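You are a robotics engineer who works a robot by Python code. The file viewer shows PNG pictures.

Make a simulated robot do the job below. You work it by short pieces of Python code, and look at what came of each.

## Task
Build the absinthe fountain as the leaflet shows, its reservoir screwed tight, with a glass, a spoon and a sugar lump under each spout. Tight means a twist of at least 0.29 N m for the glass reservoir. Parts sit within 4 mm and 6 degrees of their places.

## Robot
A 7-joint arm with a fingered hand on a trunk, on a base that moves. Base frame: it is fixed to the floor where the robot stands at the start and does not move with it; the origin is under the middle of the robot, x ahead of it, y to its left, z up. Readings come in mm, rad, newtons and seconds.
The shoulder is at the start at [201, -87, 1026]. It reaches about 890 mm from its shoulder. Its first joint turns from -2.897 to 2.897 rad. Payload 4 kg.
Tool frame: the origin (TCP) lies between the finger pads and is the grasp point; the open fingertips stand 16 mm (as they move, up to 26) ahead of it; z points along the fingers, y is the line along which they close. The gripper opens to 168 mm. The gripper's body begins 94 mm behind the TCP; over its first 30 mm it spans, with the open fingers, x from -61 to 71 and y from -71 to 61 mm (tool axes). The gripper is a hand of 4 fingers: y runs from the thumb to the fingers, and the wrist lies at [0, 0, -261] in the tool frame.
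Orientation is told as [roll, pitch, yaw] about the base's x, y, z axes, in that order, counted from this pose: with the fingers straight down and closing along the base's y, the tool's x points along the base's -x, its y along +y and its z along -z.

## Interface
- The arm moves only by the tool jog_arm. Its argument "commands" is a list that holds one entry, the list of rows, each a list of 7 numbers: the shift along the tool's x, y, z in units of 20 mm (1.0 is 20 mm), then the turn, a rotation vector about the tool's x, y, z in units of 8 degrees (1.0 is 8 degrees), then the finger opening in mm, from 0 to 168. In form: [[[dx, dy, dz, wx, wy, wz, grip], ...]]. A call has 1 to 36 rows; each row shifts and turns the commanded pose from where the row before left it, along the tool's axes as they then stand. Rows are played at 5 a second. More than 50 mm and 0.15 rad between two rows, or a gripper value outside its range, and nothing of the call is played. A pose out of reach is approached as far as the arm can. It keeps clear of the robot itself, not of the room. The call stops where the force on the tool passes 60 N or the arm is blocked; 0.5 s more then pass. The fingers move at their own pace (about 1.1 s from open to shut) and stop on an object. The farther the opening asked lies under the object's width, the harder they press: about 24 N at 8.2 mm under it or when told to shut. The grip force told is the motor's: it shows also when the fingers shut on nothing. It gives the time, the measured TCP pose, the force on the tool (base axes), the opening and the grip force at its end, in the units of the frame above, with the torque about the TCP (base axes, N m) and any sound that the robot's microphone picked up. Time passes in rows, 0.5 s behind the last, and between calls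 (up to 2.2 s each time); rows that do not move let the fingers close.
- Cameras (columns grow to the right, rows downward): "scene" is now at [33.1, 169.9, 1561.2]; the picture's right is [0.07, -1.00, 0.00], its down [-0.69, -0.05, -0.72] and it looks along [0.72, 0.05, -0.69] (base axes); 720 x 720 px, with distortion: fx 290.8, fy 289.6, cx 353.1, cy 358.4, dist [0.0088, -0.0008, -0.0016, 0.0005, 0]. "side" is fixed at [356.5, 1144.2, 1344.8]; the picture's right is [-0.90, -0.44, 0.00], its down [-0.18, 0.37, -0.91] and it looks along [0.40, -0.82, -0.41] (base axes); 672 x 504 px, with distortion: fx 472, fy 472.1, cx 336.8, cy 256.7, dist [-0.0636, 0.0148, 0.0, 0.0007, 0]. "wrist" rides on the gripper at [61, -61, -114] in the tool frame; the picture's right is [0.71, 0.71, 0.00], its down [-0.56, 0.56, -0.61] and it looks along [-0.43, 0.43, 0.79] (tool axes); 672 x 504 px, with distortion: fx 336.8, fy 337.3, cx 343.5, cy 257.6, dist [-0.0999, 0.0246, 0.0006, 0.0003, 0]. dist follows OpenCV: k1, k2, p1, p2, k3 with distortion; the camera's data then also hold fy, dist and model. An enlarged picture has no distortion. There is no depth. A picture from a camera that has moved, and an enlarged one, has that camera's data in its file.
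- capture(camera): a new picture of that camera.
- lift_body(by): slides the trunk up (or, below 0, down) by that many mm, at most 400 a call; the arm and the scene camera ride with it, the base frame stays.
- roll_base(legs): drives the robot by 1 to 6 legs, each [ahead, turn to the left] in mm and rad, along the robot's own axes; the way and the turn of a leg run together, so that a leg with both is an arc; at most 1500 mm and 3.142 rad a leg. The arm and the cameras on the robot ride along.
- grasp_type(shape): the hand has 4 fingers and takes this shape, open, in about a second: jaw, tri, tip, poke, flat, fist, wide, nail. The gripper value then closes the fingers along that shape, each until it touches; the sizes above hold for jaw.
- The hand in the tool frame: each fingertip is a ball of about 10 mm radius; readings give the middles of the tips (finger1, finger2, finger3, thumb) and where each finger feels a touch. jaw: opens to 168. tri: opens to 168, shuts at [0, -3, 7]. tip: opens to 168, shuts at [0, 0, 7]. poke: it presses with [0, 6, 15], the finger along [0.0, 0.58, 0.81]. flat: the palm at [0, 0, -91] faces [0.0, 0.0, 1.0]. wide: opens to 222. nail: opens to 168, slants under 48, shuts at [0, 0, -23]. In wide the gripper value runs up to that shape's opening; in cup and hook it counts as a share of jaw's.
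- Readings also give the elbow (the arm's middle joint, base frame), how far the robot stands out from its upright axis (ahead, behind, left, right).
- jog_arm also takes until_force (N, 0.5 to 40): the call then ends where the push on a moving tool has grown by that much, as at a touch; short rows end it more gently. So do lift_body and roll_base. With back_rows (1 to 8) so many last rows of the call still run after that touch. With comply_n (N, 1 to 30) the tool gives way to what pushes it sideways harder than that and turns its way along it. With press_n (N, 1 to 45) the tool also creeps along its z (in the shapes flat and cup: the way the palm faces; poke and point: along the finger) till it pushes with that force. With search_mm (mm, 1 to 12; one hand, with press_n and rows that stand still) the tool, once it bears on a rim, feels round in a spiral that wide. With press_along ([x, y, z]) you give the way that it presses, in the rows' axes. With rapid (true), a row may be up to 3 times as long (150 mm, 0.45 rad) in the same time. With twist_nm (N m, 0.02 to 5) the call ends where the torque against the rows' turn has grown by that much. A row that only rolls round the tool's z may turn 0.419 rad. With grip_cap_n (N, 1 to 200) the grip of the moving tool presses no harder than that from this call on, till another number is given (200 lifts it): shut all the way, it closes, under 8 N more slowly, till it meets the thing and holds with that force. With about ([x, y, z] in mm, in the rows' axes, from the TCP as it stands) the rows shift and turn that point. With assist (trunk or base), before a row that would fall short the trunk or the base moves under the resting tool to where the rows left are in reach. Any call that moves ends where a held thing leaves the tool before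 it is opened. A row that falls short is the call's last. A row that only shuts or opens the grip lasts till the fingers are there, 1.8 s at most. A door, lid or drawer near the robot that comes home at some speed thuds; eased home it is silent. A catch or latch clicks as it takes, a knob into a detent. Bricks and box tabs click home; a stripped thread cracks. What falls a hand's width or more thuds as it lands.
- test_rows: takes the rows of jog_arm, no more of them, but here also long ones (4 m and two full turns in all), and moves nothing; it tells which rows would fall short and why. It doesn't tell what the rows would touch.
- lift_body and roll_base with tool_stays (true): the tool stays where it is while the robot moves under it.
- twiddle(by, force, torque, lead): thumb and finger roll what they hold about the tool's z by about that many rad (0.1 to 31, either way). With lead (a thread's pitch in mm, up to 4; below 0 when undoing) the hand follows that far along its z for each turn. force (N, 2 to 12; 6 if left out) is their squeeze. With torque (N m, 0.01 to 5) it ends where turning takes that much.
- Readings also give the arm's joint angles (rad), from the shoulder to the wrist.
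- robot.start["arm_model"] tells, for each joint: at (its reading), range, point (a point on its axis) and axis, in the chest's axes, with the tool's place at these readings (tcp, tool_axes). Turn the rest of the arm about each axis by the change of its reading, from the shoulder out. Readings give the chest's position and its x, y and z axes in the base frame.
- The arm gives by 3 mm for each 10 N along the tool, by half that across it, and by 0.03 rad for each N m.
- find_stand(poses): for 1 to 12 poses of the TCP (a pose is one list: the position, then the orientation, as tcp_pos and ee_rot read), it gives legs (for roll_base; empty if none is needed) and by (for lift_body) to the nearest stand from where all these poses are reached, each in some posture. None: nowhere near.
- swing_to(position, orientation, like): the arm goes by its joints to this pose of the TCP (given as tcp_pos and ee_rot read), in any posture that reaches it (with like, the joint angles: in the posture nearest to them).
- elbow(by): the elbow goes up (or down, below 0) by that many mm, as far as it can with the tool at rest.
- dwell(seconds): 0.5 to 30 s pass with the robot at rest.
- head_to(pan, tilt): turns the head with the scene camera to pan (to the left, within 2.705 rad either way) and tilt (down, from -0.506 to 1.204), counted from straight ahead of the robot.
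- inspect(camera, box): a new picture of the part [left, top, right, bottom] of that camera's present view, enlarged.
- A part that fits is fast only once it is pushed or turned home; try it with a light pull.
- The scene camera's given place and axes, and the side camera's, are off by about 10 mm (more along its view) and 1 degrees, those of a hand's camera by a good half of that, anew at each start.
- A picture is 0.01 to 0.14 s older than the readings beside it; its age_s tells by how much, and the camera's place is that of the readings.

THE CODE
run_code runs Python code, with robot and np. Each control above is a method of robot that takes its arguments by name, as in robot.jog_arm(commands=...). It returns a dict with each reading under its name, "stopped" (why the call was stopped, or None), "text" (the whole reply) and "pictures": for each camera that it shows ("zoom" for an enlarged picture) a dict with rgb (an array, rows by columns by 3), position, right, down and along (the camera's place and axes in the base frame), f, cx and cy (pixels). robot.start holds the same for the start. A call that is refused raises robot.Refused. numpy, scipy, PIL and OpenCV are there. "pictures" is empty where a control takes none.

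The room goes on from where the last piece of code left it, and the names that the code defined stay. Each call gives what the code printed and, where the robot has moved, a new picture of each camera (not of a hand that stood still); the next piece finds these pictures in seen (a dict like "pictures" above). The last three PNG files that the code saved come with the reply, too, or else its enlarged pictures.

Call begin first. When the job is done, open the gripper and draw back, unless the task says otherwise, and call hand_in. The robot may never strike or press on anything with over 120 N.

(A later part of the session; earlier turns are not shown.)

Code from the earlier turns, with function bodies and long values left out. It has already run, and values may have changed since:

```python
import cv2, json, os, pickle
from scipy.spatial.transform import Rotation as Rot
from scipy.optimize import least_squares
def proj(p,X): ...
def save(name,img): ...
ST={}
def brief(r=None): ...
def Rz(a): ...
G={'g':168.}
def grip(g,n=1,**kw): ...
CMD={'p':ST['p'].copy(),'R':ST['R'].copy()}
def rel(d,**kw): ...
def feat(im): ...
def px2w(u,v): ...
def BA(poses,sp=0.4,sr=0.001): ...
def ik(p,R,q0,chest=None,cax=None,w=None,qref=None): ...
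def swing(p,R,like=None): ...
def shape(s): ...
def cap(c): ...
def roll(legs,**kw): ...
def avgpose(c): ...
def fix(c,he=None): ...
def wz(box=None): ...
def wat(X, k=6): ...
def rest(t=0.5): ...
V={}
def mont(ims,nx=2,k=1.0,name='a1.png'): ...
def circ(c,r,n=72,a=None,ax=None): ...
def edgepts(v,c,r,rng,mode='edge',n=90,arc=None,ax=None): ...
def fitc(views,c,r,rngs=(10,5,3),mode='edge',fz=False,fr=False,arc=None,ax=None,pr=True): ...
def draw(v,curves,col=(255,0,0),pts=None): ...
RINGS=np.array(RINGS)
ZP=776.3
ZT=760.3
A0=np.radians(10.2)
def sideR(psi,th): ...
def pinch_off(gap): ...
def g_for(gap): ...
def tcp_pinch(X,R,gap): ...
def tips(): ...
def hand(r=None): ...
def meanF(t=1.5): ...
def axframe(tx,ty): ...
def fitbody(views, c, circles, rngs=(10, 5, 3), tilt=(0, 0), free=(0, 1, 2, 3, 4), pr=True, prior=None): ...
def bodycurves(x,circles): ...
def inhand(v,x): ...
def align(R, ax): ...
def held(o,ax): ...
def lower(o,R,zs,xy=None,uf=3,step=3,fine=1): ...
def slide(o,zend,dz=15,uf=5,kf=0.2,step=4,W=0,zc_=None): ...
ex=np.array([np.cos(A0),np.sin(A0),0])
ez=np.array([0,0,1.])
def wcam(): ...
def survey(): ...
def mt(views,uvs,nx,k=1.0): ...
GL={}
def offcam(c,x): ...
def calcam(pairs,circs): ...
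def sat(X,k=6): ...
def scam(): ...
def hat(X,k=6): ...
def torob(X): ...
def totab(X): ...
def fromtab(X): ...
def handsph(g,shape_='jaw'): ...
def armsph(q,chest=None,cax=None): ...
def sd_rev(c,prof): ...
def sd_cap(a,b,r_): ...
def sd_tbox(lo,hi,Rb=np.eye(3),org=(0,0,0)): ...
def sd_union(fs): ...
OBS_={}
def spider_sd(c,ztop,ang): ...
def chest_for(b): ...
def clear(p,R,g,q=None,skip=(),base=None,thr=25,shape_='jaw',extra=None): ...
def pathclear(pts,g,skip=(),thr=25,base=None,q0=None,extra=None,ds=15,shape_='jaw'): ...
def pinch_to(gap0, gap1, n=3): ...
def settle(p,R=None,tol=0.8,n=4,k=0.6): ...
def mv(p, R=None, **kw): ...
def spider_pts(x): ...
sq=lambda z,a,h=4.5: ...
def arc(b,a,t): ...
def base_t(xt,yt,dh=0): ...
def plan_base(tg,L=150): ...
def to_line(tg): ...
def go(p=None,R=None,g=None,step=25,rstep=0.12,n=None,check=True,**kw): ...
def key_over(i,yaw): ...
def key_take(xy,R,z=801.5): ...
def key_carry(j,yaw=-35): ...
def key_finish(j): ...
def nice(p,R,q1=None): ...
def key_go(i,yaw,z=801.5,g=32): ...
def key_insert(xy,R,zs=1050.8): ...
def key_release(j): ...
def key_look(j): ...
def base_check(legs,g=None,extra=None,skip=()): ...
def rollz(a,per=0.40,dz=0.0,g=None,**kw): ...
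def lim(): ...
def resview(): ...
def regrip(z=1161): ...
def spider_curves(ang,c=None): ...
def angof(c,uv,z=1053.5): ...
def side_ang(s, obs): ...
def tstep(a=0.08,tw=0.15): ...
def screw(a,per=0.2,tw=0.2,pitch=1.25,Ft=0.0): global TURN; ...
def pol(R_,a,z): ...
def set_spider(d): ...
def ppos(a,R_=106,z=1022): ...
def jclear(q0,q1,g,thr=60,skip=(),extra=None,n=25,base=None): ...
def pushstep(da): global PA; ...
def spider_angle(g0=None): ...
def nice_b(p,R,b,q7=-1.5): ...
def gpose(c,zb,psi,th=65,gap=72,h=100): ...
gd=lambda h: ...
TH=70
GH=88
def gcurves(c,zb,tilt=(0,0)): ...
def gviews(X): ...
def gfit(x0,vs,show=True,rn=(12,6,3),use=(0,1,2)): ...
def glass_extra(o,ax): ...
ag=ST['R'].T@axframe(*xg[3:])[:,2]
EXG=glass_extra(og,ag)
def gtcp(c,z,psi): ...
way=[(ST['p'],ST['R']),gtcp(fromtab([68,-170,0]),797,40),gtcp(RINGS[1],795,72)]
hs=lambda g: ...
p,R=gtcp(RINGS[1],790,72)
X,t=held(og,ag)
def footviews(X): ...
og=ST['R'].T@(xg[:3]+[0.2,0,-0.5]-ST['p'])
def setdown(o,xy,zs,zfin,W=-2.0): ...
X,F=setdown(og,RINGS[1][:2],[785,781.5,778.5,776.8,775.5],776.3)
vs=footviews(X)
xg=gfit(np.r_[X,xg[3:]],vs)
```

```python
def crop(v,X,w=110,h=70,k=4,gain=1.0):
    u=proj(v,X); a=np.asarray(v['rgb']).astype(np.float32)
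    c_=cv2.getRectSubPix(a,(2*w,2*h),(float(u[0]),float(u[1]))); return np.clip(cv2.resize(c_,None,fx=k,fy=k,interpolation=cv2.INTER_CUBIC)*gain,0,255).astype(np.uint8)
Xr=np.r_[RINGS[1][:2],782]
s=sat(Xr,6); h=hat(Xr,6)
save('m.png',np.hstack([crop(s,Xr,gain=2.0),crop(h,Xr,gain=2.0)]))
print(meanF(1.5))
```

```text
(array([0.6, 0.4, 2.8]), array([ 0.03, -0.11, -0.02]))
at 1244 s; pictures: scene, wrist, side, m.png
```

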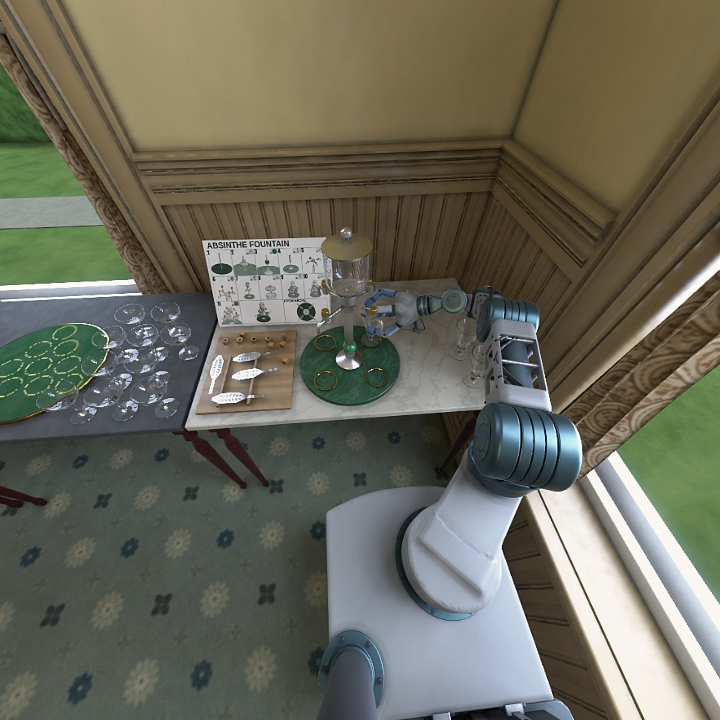

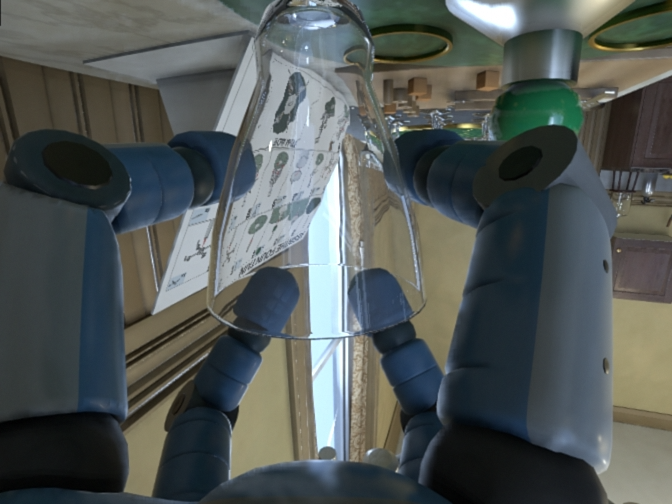

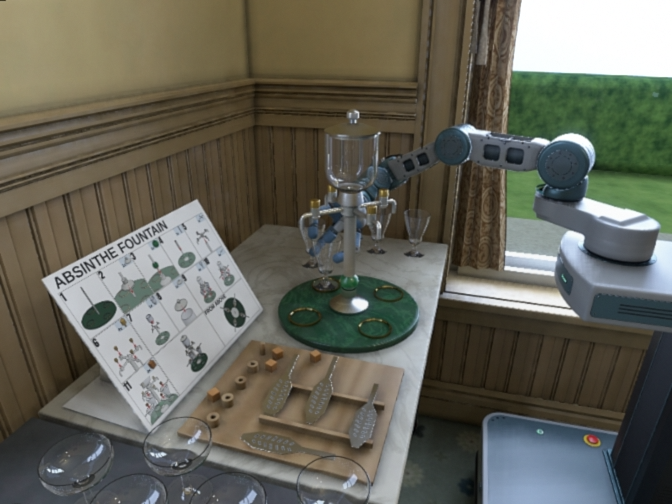

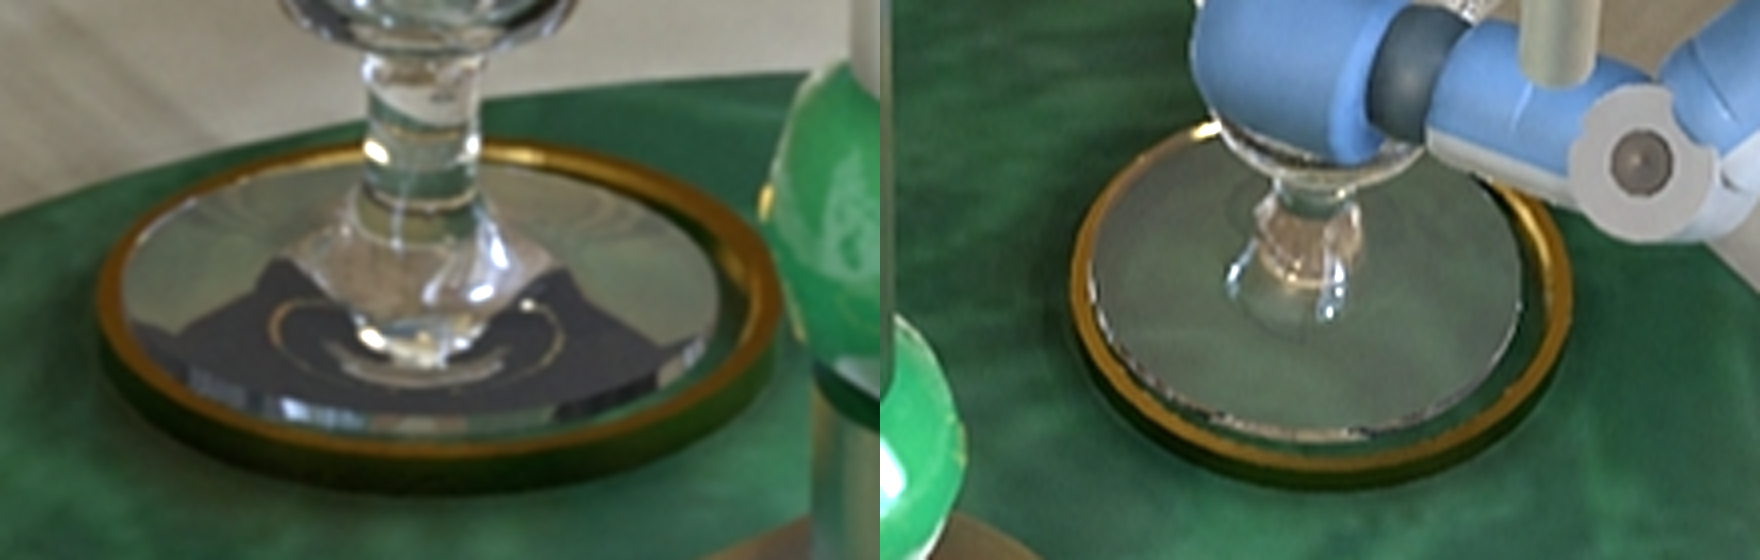

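```python
Xtrue=np.r_[RINGS[1][:2]+[1.0,2.5],779.8]; og=ST['R'].T@(Xtrue-ST['p'])
rel([0,0,3.0],step=1.5,check=False); rel([-1.0,-2.5,0],step=1.5,check=False); print(meanF(0.6)); X=ST['p']+ST['R']@og; print(X,X[:2]-RINGS[1][:2])
def footshow(k,z=781):
    Xr=np.r_[RINGS[k][:2],z]; s=sat(Xr,6); h=hat(Xr,6)
    save('m.png',np.hstack([crop(s,Xr,gain=2.0),crop(h,Xr,gain=2.0)])); return s,h
s,h=footshow(1)
```

```text
err [ 0.13 -1.49 -5.85] [0.002, -0.002, 0.001]
(array([ 1.1,  0.5, -2. ]), array([0.06, 0.  , 0.  ]))
[854.79 181.91 783.32] [-0.97  0.11]
at 1247 s; pictures: scene, wrist, side, m.png
```

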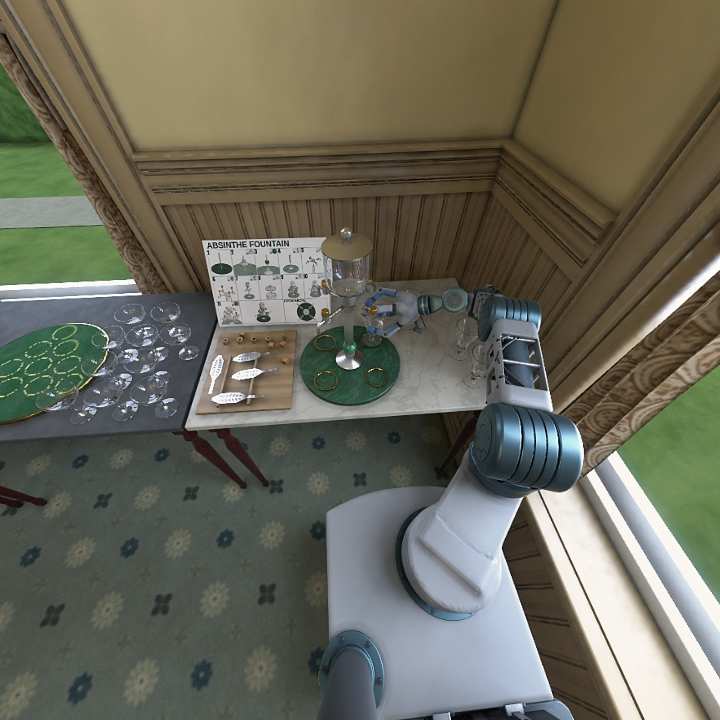

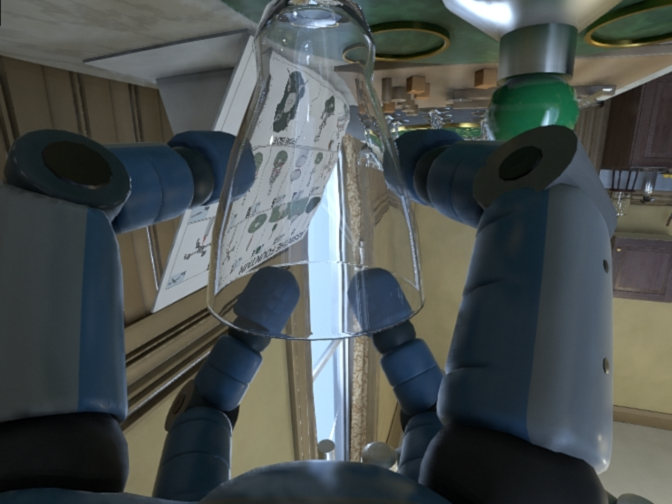

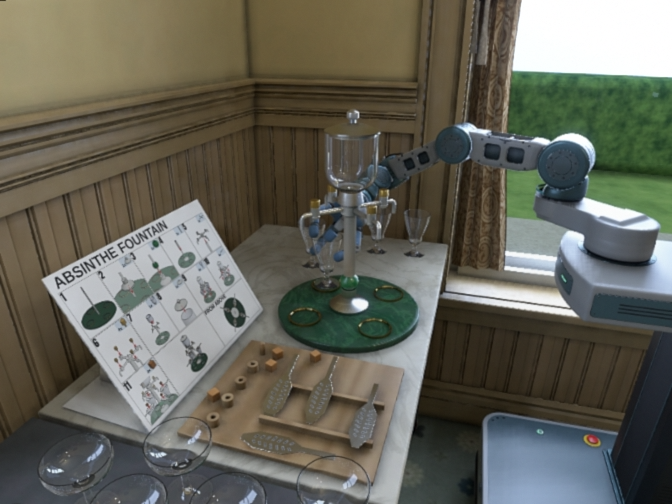

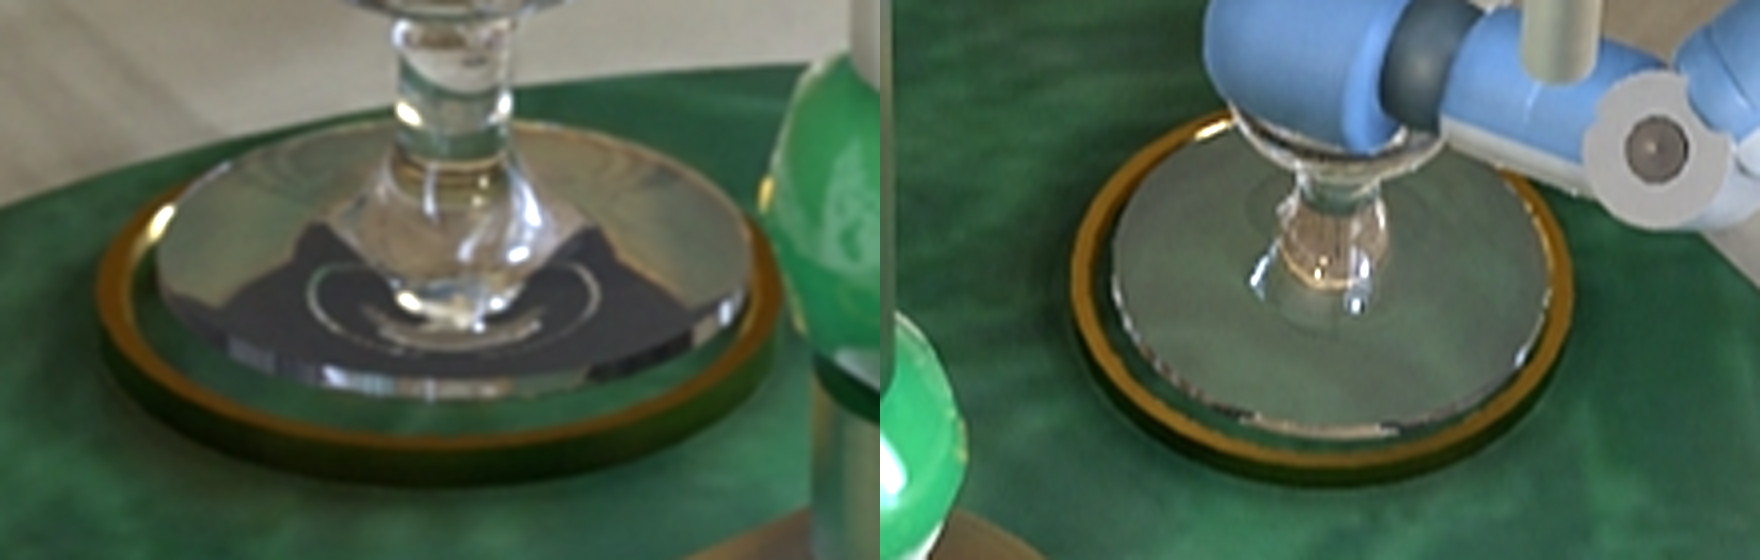

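```python
Xtrue=np.r_[RINGS[1][:2]+[-1.2,-0.8],783.3]; og=ST['R'].T@(Xtrue-ST['p'])
X,F=setdown(og,RINGS[1][:2],[781.5,778.5,776.8,775.5],776.3)
s,h=footshow(1)
```

```text
z 781.5 part [855.28 179.5  779.61] dxy [-0.48 -2.29] F [ 0.8  0.2 -0.9] gf 10.7
z 778.5 part [854.68 180.7  779.41] dxy [-1.08 -1.09] F [-0.1  0.6 -2.6] gf 10.1
z 776.8 part [856.58 181.2  777.71] dxy [ 0.82 -0.59] F [ 0.2 -0.1 -1.8] gf 10.4
  err [-1.91  0.27 -6.07] [0.001, 0.003, 0.0]
z 775.5 part [858.22 181.67 775.89] dxy [ 2.46 -0.13] F [-0.2  0.6  1.4] gf 11.1
at 1253 s; pictures: scene, wrist, side, m.png
```

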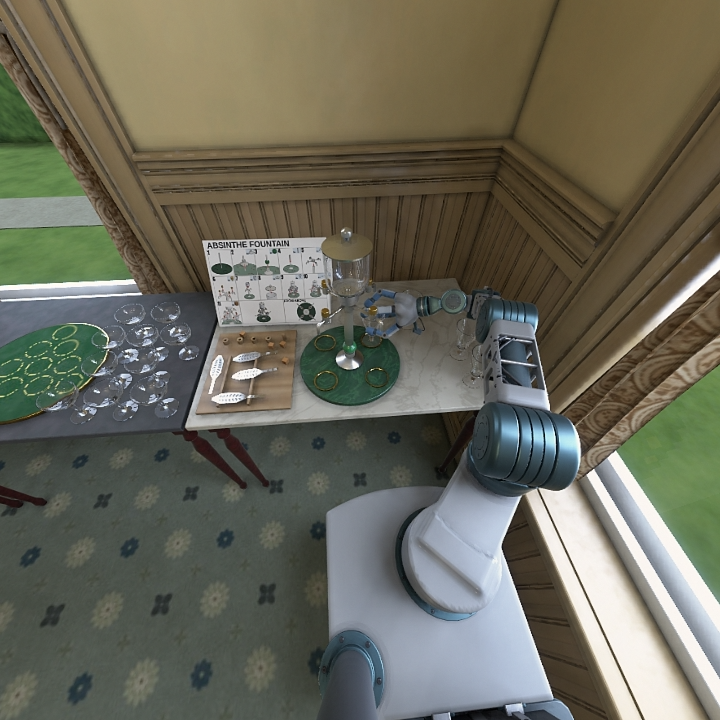

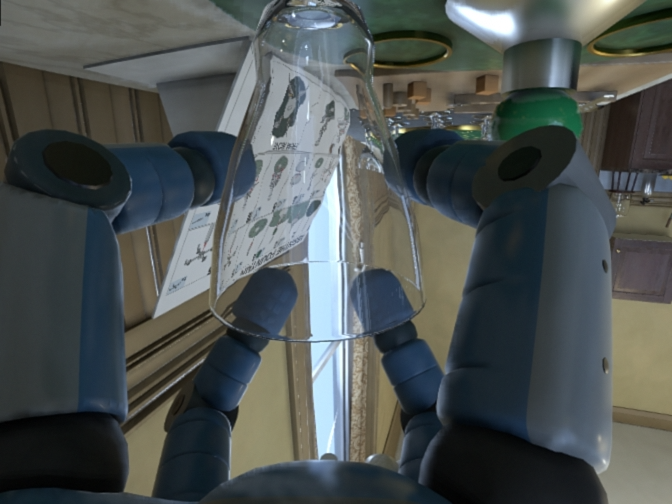

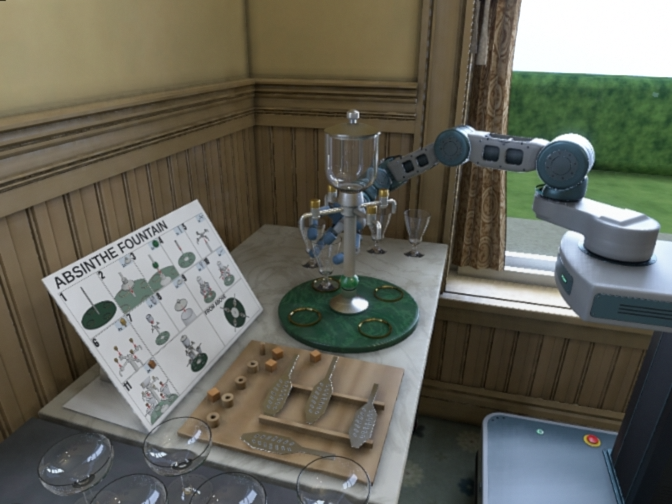

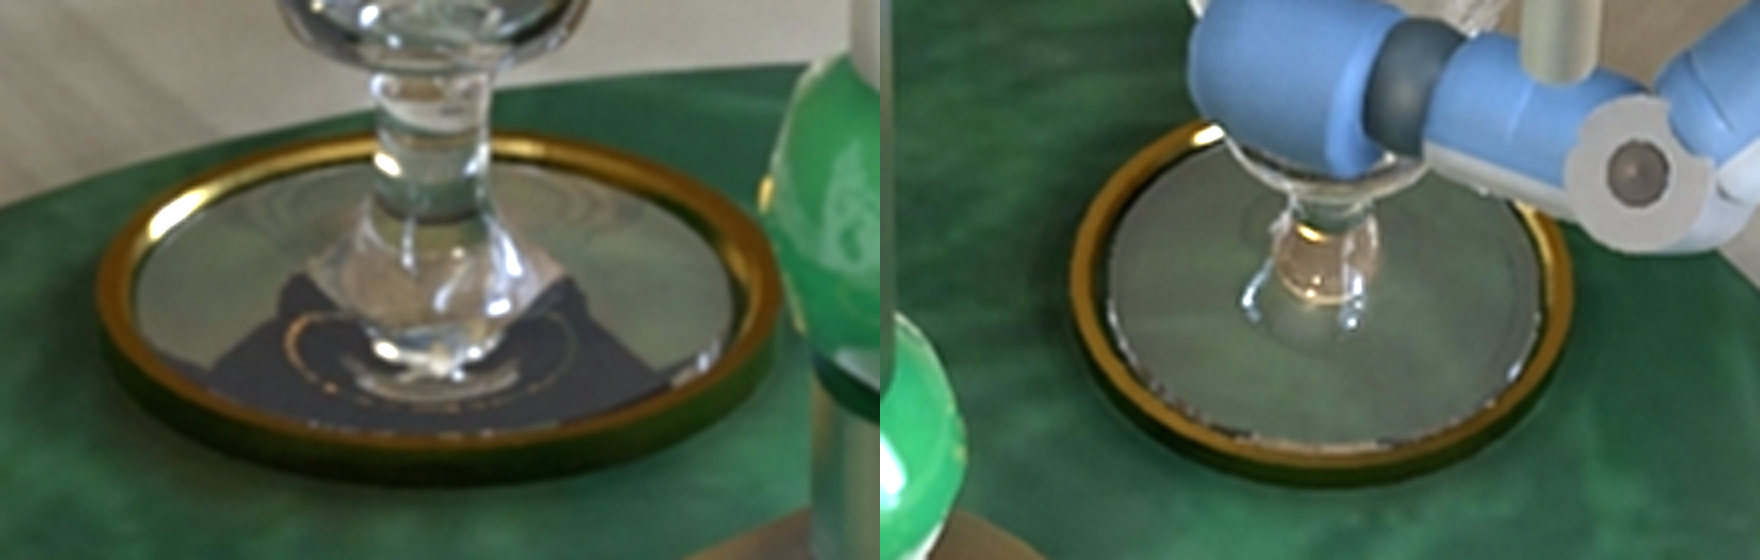

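```python
def add_glass(k): OBS_['G%d'%k]=sd_rev([*RINGS[k][:2],ZP],[(32,0),(32,3),(7,8),(7,28),(18,36),(19,52),(30,88),(36,110),(39.5,130)])
def release_glass(k,psi,back=100,up_=40):
    grip(76,2); grip(g_for(56),3); hand(); pinch_to(56,78,4); hand(); add_glass(k)
    hd=Rz(A0+np.radians(psi))@ex; p0=ST['p'].copy(); R=ST['R'].copy()
    pathclear([(p0,R),(p0-hd*50,R),(p0-hd*back+ez*up_,R)],G['g'],thr=45)
    return hd
hd=release_glass(1,72)
```

```text
w 86.9 gf 0.1 tips [[52.8, 0.3, 7.5], [-0.5, 52.1, 7.0], [-52.3, 0.3, 7.0], [0.4, -53.0, 7.9]] touch []
w 117.3 gf 0.0 tips [[68.8, 0.2, 7.5], [-0.3, 67.9, 7.4], [-67.9, 0.0, 7.1], [0.9, -68.0, 7.1]] touch []
clear [(4.1, 'g3', 'cam'), (5.4, 'g1', 'k3'), (5.9, 'G1', 't0'), (9.1, 'wallR', 'j5'), (31.6, 'spider', 'k1'), (33.7, 'rod', 't1')] ikerr 11.6 qend [ 0.79 -0.29  1.33  0.83 -1.47  0.4  -1.42]
at 1256 s; pictures: scene, wrist, side
```

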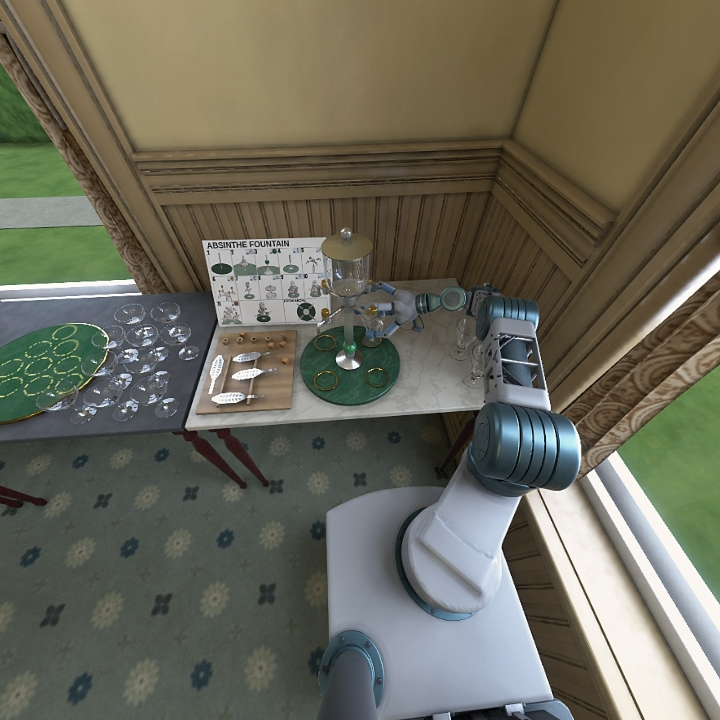

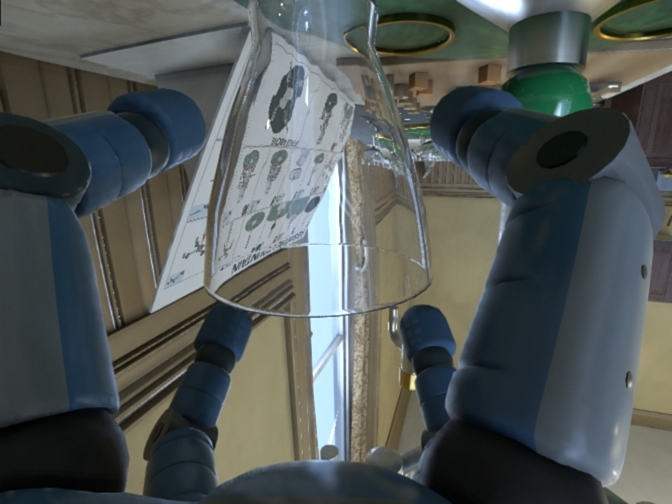

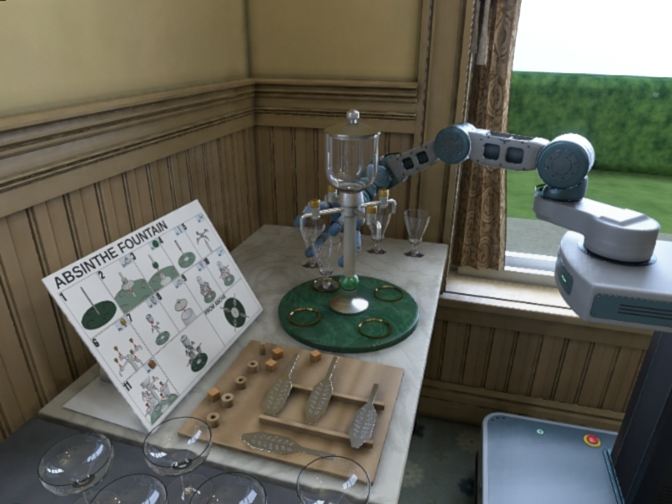

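```python
def pathmin(pts,g,q0=None,extra=None,skip=(),thr=60,base=None):
    import io,contextlib
    q=np.array(ST['joint angles'] if q0 is None else q0); best={}; emax=0; cb=chest_for(base) if base is not None else (None,None)
    for (pa_,Ra),(pb_,Rb) in zip(pts[:-1],pts[1:]):
        pa_=np.array(pa_,float);pb_=np.array(pb_,float); rv=Rot.from_matrix(Ra.T@Rb).as_rotvec(); n=int(max(1,np.linalg.norm(pb_-pa_)/12,np.linalg.norm(rv)/0.08))
        for s in np.linspace(0,1,n+1):
            p=pa_+(pb_-pa_)*s; R=Ra@Rot.from_rotvec(rv*s).as_matrix(); q,e=ik(p,R,q,*cb); emax=max(emax,e)
            for d,k,nm in clear(p,R,g,q,skip,base,thr,'jaw',extra):
                if k not in best or d<best[k][0]: best[k]=(d,k,nm)
    return sorted(best.values()),round(emax,1),q
def gback(c,zb,psi,back,up_=0,gap=78):
    p,R=gpose(c,zb,psi,TH,gap,GH); return p-Rz(A0+np.radians(psi))@ex*back+ez*up_,R
for wp in ([(62,35,0),(50,70,10),(35,110,60)],[(65,30,0),(50,65,0),(30,110,40)],[(55,30,0),(42,70,0),(25,115,40)]):
    pts=[(ST['p'],ST['R'])]+[gback(RINGS[1],ZP,*w_) for w_ in wp]
    print(wp,pathmin(pts,G['g'],thr=45))
```

```text
[(62, 35, 0), (50, 70, 10), (35, 110, 60)] ([(6.9, 'G1', 't0'), (31.6, 'spider', 'k1'), (32.7, 'g1', 'k3'), (33.7, 'rod', 't1'), (41.4, 'kk3', 'k1')], np.float64(0.0), array([ 1.32, -1.1 ,  0.71,  2.  , -0.87, -0.45, -1.62]))
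[(65, 30, 0), (50, 65, 0), (30, 110, 40)] ([(6.9, 'G1', 't0'), (29.6, 'spider', 'k1'), (30.4, 'g1', 'k3'), (33.7, 'rod', 't1'), (34.1, 'kk3', 'k1')], np.float64(0.0), array([ 1.28, -1.13,  0.72,  2.11, -0.81, -0.64, -1.61]))
[(55, 30, 0), (42, 70, 0), (25, 115, 40)] ([(6.9, 'G1', 't0'), (20.1, 'spider', 'k1'), (25.5, 'kk3', 'k1'), (33.7, 'rod', 't1'), (40.5, 'g1', 'k3')], np.float64(0.0), array([ 1.22, -1.13,  0.65,  2.25, -0.72, -0.79, -1.54]))
at 1256 s; pictures: none, as the robot has not moved
```

```python
for w_ in [(62,35,0),(50,70,10),(35,110,60)]:
    r=go(*gback(RINGS[1],ZP,*w_),step=8,rstep=0.06,until_force=6)
    if r['stopped']: break
brief()
p,R=gback(RINGS[1],ZP,20,190,150); print(pathmin([(ST['p'],ST['R']),(p,R)],G['g'])); go(p,R,step=15); brief()
h=hat([*RINGS[1][:2],850],6); s=sat([*RINGS[1][:2],850],6)
x=fitc([h,s],[*RINGS[1][:2],906.3],38.8,(10,5,3),'dark',fr=True); print(x[:2]-RINGS[1][:2])
mont([draw(h,[circ(x[:3],x[3])])[100:604,24:],draw(s,[circ(x[:3],x[3])])],2,1,'m.png')
for b in [(-635,120),(-560,120),(-700,120)]:
    B=base_t(*b); print('--',b)
    for nm,c,zb,psi,gap,skip in [('g4',GL['g4'],ZT,-25,96,('g4',)),('g4',GL['g4'],ZT,-45,96,('g4',)),('g3',GL['g3'],ZT,-30,96,('g3','g4')),('g1',GL['g1'],ZT,0,96,('g1','g4')),('BL',RINGS[2],ZP,-72,78,()),('FL',RINGS[3],ZP,-20,78,()),('FR',RINGS[0],ZP,10,78,('g4',))]:
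        p,R=gpose(c,zb,psi,TH,gap,GH); q,e=nice_b(p,R,B)
        print(nm,psi,round(e,1),np.round(q,2),clear(p,R,g_for(gap),q,skip=skip,base=B,thr=45))
```

```text
t 1263.3 tcp [800.5  98.1 975. ] rot [1.099, -0.726, -0.456] F [ 0.4 -0.6  0.2] M [0.01, -0.01, 0.0] w 117.4 gf 0.1 q [1.38, -1.18, 0.7, 1.96, -0.85, -0.44, -1.57] 
([(33.2, 'spider', 't0'), (36.6, 'kk3', 'f1'), (50.1, 'kk0', 't1'), (55.9, 'res', 't1')], np.float64(0.0), array([ 1.43, -1.4 ,  0.06,  2.46, -0.4 , -0.55, -1.13]))
t 1266.1 tcp [ 721.5   63.6 1065.5] rot [1.097, -0.724, -0.717] F [-1.   0.2 -0.2] M [0.01, 0.0, -0.02] w 117.4 gf 0.1 q [1.52, -1.5, 0.11, 2.39, -0.39, -0.52, -1.11] 
fit [857.26 180.53 906.06  38.8 ] med px 0.52 175
[ 1.5  -1.27]
-- (-635, 120)
g4 -25 0.0 [ 1.83 -1.06  0.94  1.73 -0.4  -0.69 -1.17] []
g4 -45 0.0 [ 0.94 -0.14  0.76  2.19 -0.02 -1.03 -0.8 ] [(33.1, 'g3', 't0')]
g3 -30 0.0 [ 1.17 -0.52  0.92  1.75 -0.16 -0.74 -0.94] []
g1 0 0.0 [ 1.26 -0.8   1.26  1.01 -0.45 -0.29 -1.09] []
BL -72 0.1 [-0.74  0.43  1.35  0.93  1.34  0.26 -0.05] [(32.3, 'spider', 'k2'), (32.6, 'rod', 't2')]
FL -20 0.5 [-0.95  1.13  0.81  2.57  0.97 -1.37  0.24] [(40.9, 'spider', 'k1')]
FR 10 0.1 [ 2.   -1.58  0.87  1.96 -0.75 -0.69 -1.54] [(38.9, 'rod', 't1'), (40.6, 'spider', 'k1')]
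-- (-560, 120)
g4 -25 0.0 [ 2.14 -1.26  0.94  1.75 -0.53 -0.67 -1.3 ] []
g4 -45 0.0 [ 1.27 -0.47  0.72  2.33 -0.04 -1.13 -0.83] [(33.1, 'g3', 't0')]
g3 -30 0.0 [ 1.47 -0.79  0.87  1.89 -0.22 -0.82 -1.  ] []
g1 0 0.0 [ 1.48 -0.99  1.12  1.32 -0.51 -0.43 -1.19] []
BL -72 0.0 [-0.84  0.51  1.11  1.53  1.27  0.18  0.3 ] [(32.3, 'spider', 'k2'), (32.6, 'rod', 't2')]
FL -20 4.7 [-1.85  2.36  0.7   2.3  -0.28 -1.07 -1.09] [(40.9, 'spider', 'k1')]
FR 10 0.1 [ 2.3  -1.74  0.87  2.05 -0.91 -0.64 -1.75] [(38.9, 'rod', 't1'), (40.6, 'spider', 'k1')]
-- (-700, 120)
g4 -25 0.0 [ 1.57 -0.86  0.96  1.66 -0.32 -0.67 -1.08] []
g4 -45 0.0 [ 0.68  0.09  0.82  1.99  0.02 -0.9  -0.77] [(33.1, 'g3', 't0')]
g3 -30 0.0 [ 0.96 -0.33  1.01  1.54 -0.12 -0.63 -0.89] []
g1 0 0.0 [ 1.06 -0.62  1.55  0.42 -0.42 -0.02 -0.95] []
BL -72 19.7 [-0.37 -0.02  1.58  0.41  1.44  0.34 -0.32] [(32.3, 'spider', 'k2'), (32.6, 'rod', 't2')]
FL -20 0.0 [-0.82  1.13  0.67  2.43  0.09 -1.18 -0.7 ] [(40.9, 'spider', 'k1')]
FR 10 0.0 [ 1.76 -1.42  0.89  1.86 -0.63 -0.68 -1.41] [(38.9, 'rod', 't1'), (40.6, 'spider', 'k1')]
at 1266 s; pictures: scene, wrist, side, m.png
```

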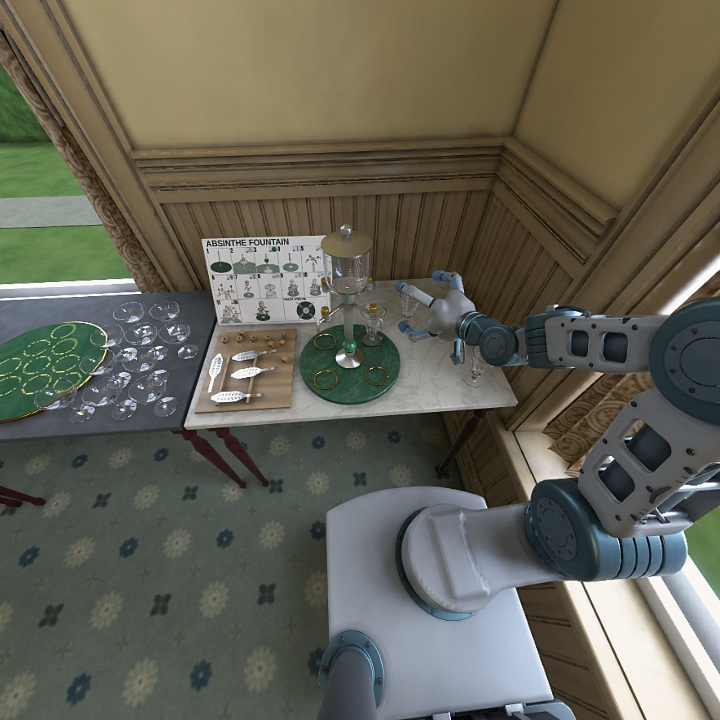

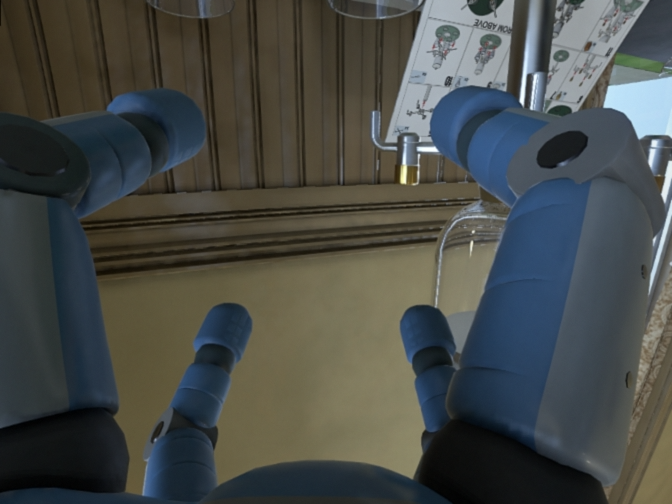

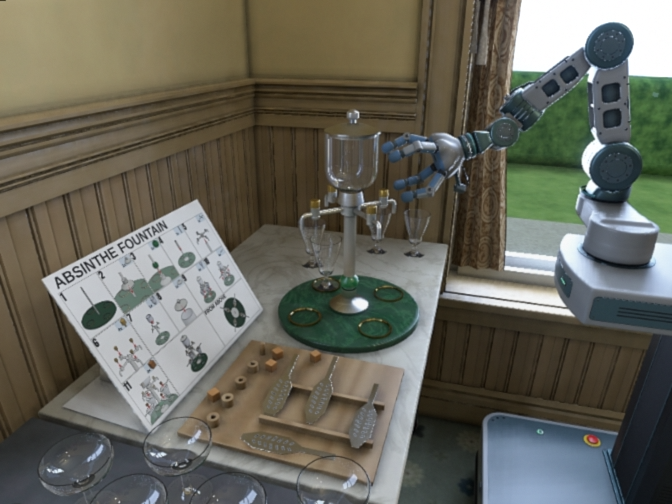

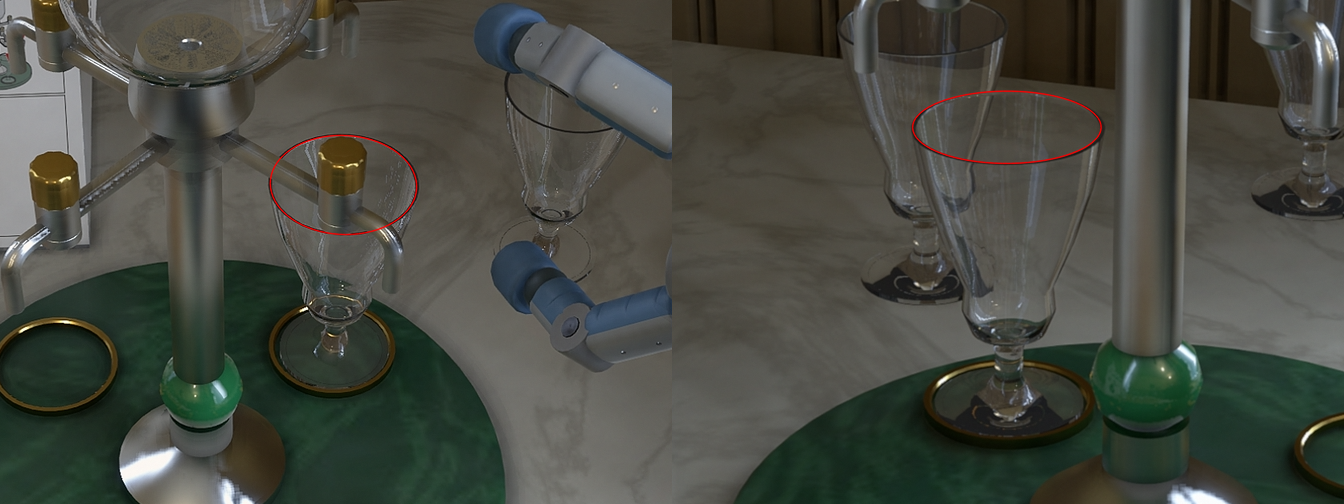

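```python
def rob(v):
    b=ST['robot x, y, heading']; return np.array([b[0],b[1],0])+Rz(b[2])@np.array(v,float)
def heading(): return ST['robot x, y, heading'][2]
if base_check([[-280,0]]): roll([[-280,0]])
p=rob([640,0,1080]); R=sideR(heading(),np.radians(55)); q,e=nice(p,R); print(q,e)
if jclear(ST['joint angles'],q,G['g'],thr=90)>60:
    swing(p,R,q); brief()
    tg=base_t(-635,120); legs=plan_base(tg,L=190); print(legs)
    if base_check(legs[:2]+[[legs[2][0]-300,0]]):
        roll(legs[:2]); print(totab([*ST['robot x, y, heading'][:2],0]),heading()-A0)
        l2=to_line(base_t(-850,120)); print(l2)
        if base_check(l2): roll(l2); print(totab([*ST['robot x, y, heading'][:2],0]),heading()-A0)
```

```text
base ymin -393 xmin -1178 leg 184 [(38.1, 'spider', 't0'), (61.8, 'kk3', 't0'), (70.8, 'res', 't1')] end [-914.86 -123.09] 0.013
base [-116.7, -38.5, 0.187]
[ 0.03 -0.02 -0.35  2.52 -0.01  0.01 -0.79] 0.0004774774688863203
jclear []
t 1271.2 tcp [ 512.9   81.5 1080.6] rot [0.797, -0.615, -0.862] F [ 0.3  0.2 -0.7] M [-0.01, 0.02, 0.01] w 117.4 gf 0.0 q [0.05, -0.06, -0.35, 2.52, 0.0, 0.01, -0.78] 
[[-190, np.float64(-1.6352347285480364)], [-190, np.float64(1.626258312251458)], [np.float64(513.2639747103433), 0]]
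base ymin -476 xmin -1448 leg 460 [(-192.6, 'wallR', 't2')] end [-935.  120.] 0.0
at 1271 s; pictures: scene, wrist, side
```

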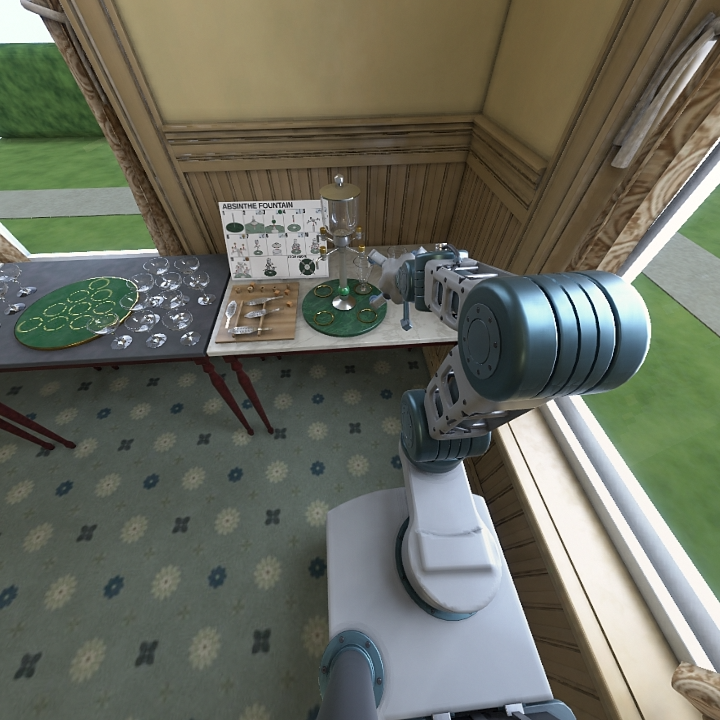

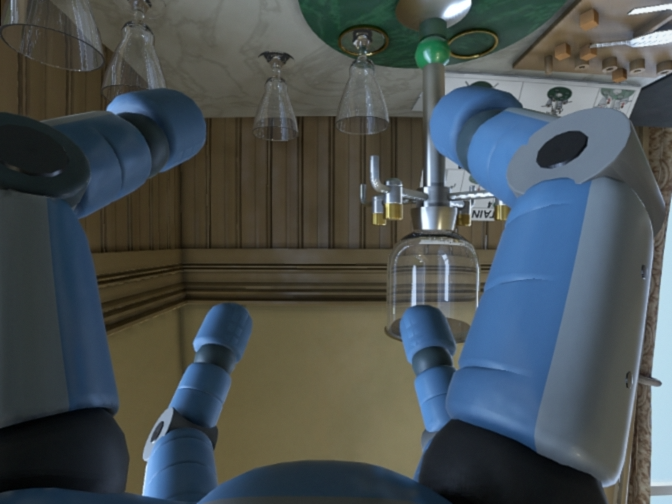

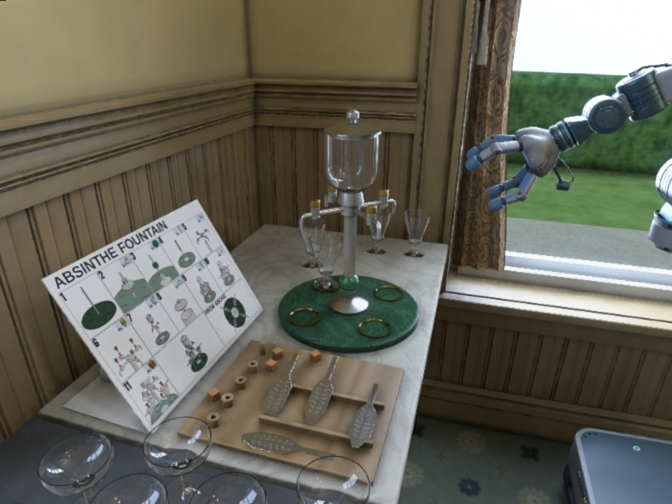

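```python
def plan_fwd(tg,back):
    b=np.array(ST['robot x, y, heading'],float); b1=arc(b,-back,0)
    f=lambda u:(arc(arc(b1,u[0],u[1]),u[0],u[2])-tg)*[1,1,300]
    u=least_squares(f,[np.linalg.norm(tg[:2]-b1[:2])/2,0,0]).x
    return [[-back,0],[u[0],u[1]],[u[0],u[2]]]
legs=plan_fwd(base_t(-800,120),450); print(legs)
if base_check(legs):
    roll(legs[:1]); l2=to_line(base_t(-800,120)); print(l2)
    if base_check(l2): roll(l2); print(totab([*ST['robot x, y, heading'][:2],0]),heading()-A0)
```

```text
[[-450, 0], [np.float64(317.6295025211048), np.float64(0.8202308789834645)], [np.float64(317.6295025211048), np.float64(-0.8292072952800429)]]
base ymin -447 xmin -1627 leg 354 [(72.9, 'kk2', 't2'), (78.1, 'res', 't2')] end [-800.  120.] 0.0
base [-571.7, -123.1, 0.187]
[[np.float64(323.08841532068), np.float64(0.7995421613273409)], [np.float64(323.08841532068), np.float64(-0.8085185776239192)]]
base ymin -444 xmin -1640 leg 354 [(73.6, 'kk2', 't2'), (76.6, 'res', 't2')] end [-800.  120.] 0.0
base [-39.7, 224.6, 0.147]
[-792.49  119.32    0.  ] -0.03102358370342162
at 1279 s; pictures: scene, wrist, side
```

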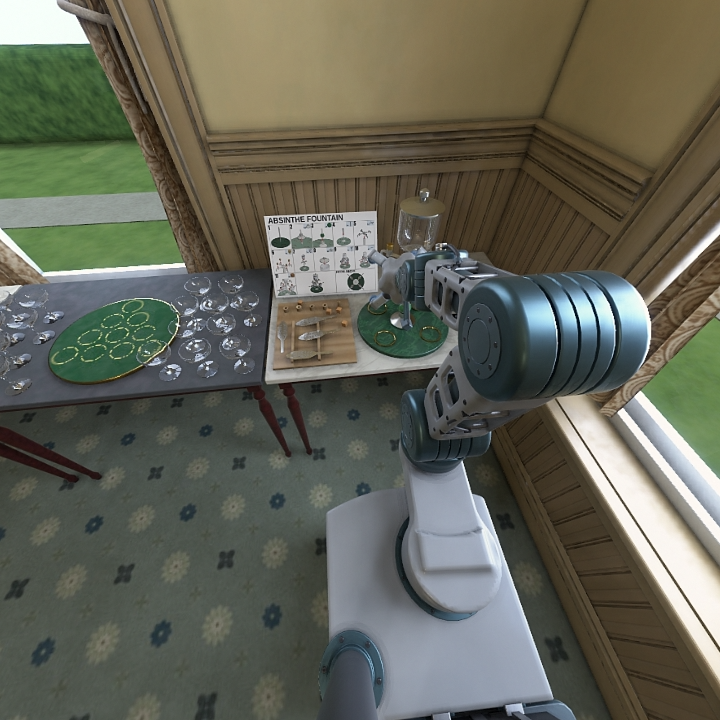

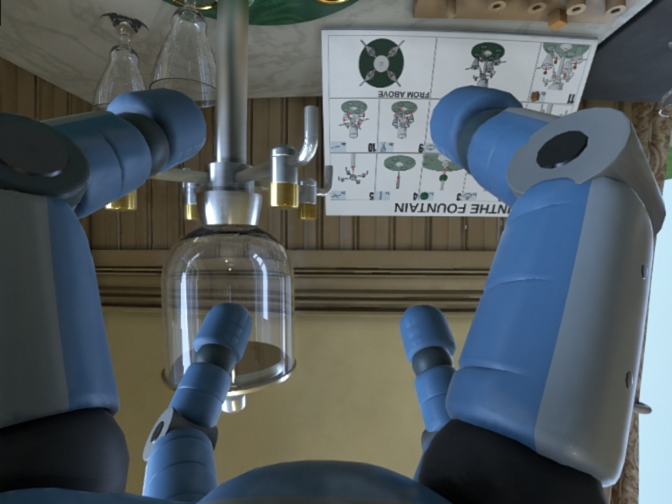

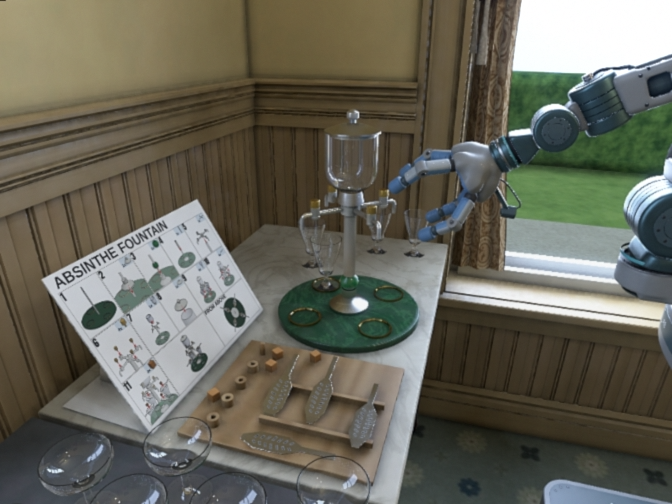

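```python
a=wz([330,30,440,112]); b_=wz([330,95,440,177]); c_=wz([505,30,605,105]); d_=wz([430,30,530,105])
mont([np.asarray(v['rgb'])[::-1,::-1] for v in (a,b_,c_)]+[np.asarray(V['above']['rgb'])[::-1,::-1]],2,1,'m.png')
print(V.keys())
```

```text
dict_keys(['r1', 'g_side1', 'g_side2', 'above'])
at 1279 s; pictures: m.png
```

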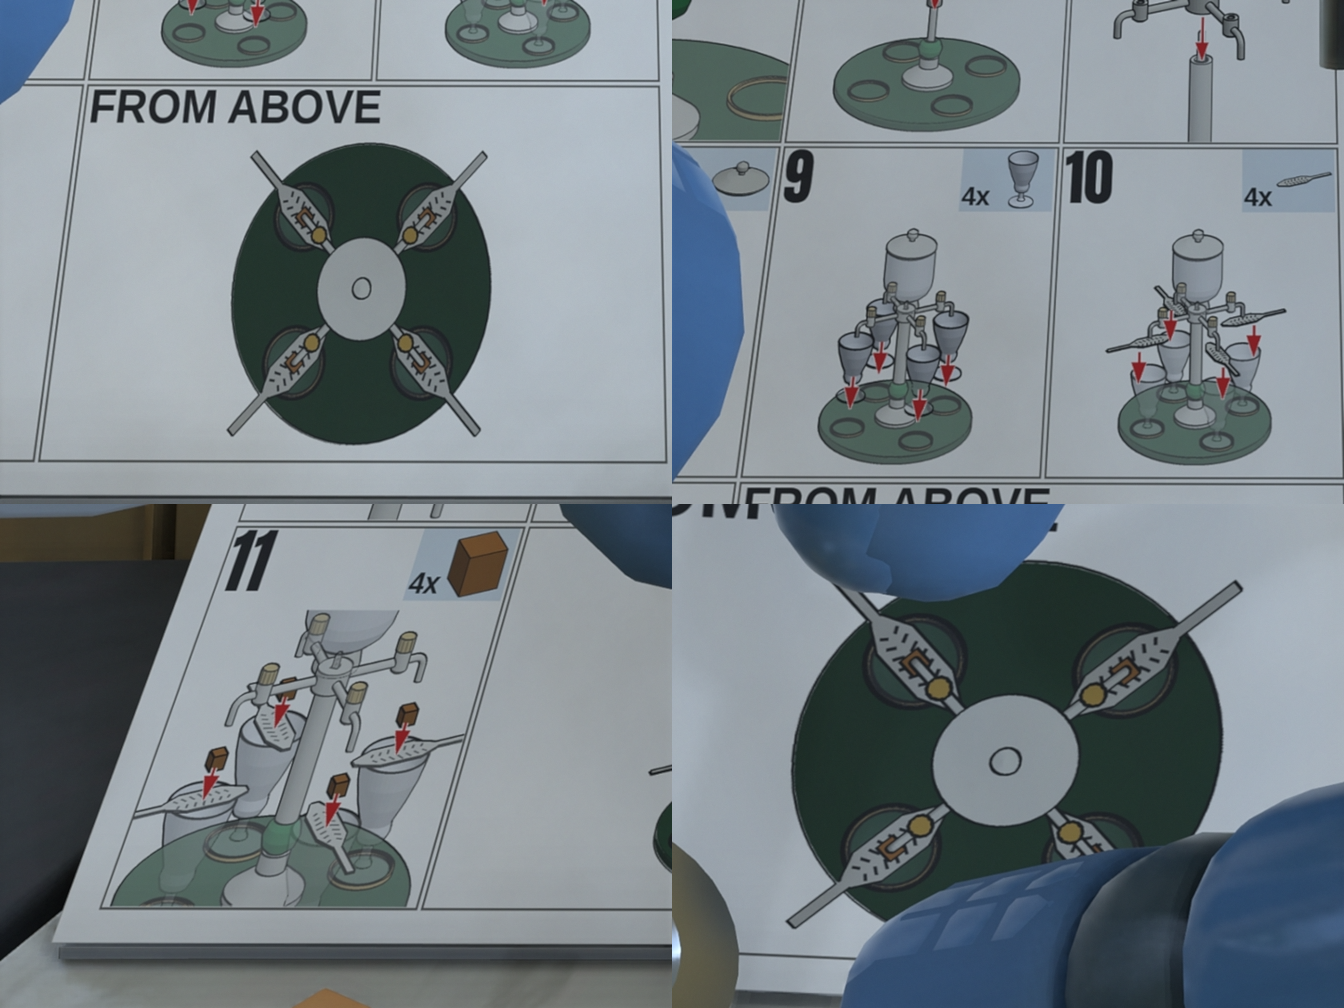

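```python
V['top2']=a; V['p10']=b_; V['p11']=c_
roll([[-90,0]]); B=np.array(ST['robot x, y, heading'])
def look_pose(c,psi):
    R=sideR(A0+np.radians(psi),np.radians(25)); return np.array([c[0],c[1],1010])-Rz(A0+np.radians(psi))@ex*40,R
PSI=-28; c=GL['g4'][:2]
p,R=look_pose(c,PSI); q,e=nice(p,R); print(q,e)
B2=base_t(-720,115); print(nice_b(p,R,B2)); print(nice_b(*gpose(c,ZT,PSI,TH,96,GH),B2))
pw=p-Rz(heading())@ex*160; q,e=nice(pw,R); print(q,e)
if jclear(ST['joint angles'],q,g_for(96),thr=100)>70:
    swing(pw,R,q); grip(g_for(96),1)
    if base_check([[160,0]]): roll([[160,0]]); brief()
    rest(0.5); w=wat([*c,850],2); x=fitc([w],[*c,890.3],38.8,(12,6,3),'dark',fz=True,fr=True); print(x[:2]-c)
    mont([draw(w,[circ(x[:3],x[3]),circ([*x[:2],ZT+3],32)])],1,1,'m.png')
```

```text
base [-133.8, 209.7, 0.152]
[ 0.64 -0.01  1.18  0.28 -0.17  1.19 -0.78] 26.980466224344728
(array([ 0.97, -0.19,  0.54,  1.38, -0.17,  0.8 , -0.92]), np.float64(0.010079842544129738))
(array([ 1.38, -0.7 ,  0.93,  1.73, -0.23, -0.72, -1.  ]), np.float64(0.01824801026909449))
[ 0.99 -0.22  0.65  1.19 -0.2   0.87 -0.91] 0.01305980957279435
jclear [(33.8, 'wallR', 't2', np.float64(1.0)), (72.1, 'kk3', 't1', np.float64(0.46)), (76.2, 'res', 't1', np.float64(0.38)), (82.6, 'spider', 't1', np.float64(0.46)), (97.2, 'kk2', 't1', np.float64(0.25))]
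at 1281 s; pictures: scene, wrist, side
```

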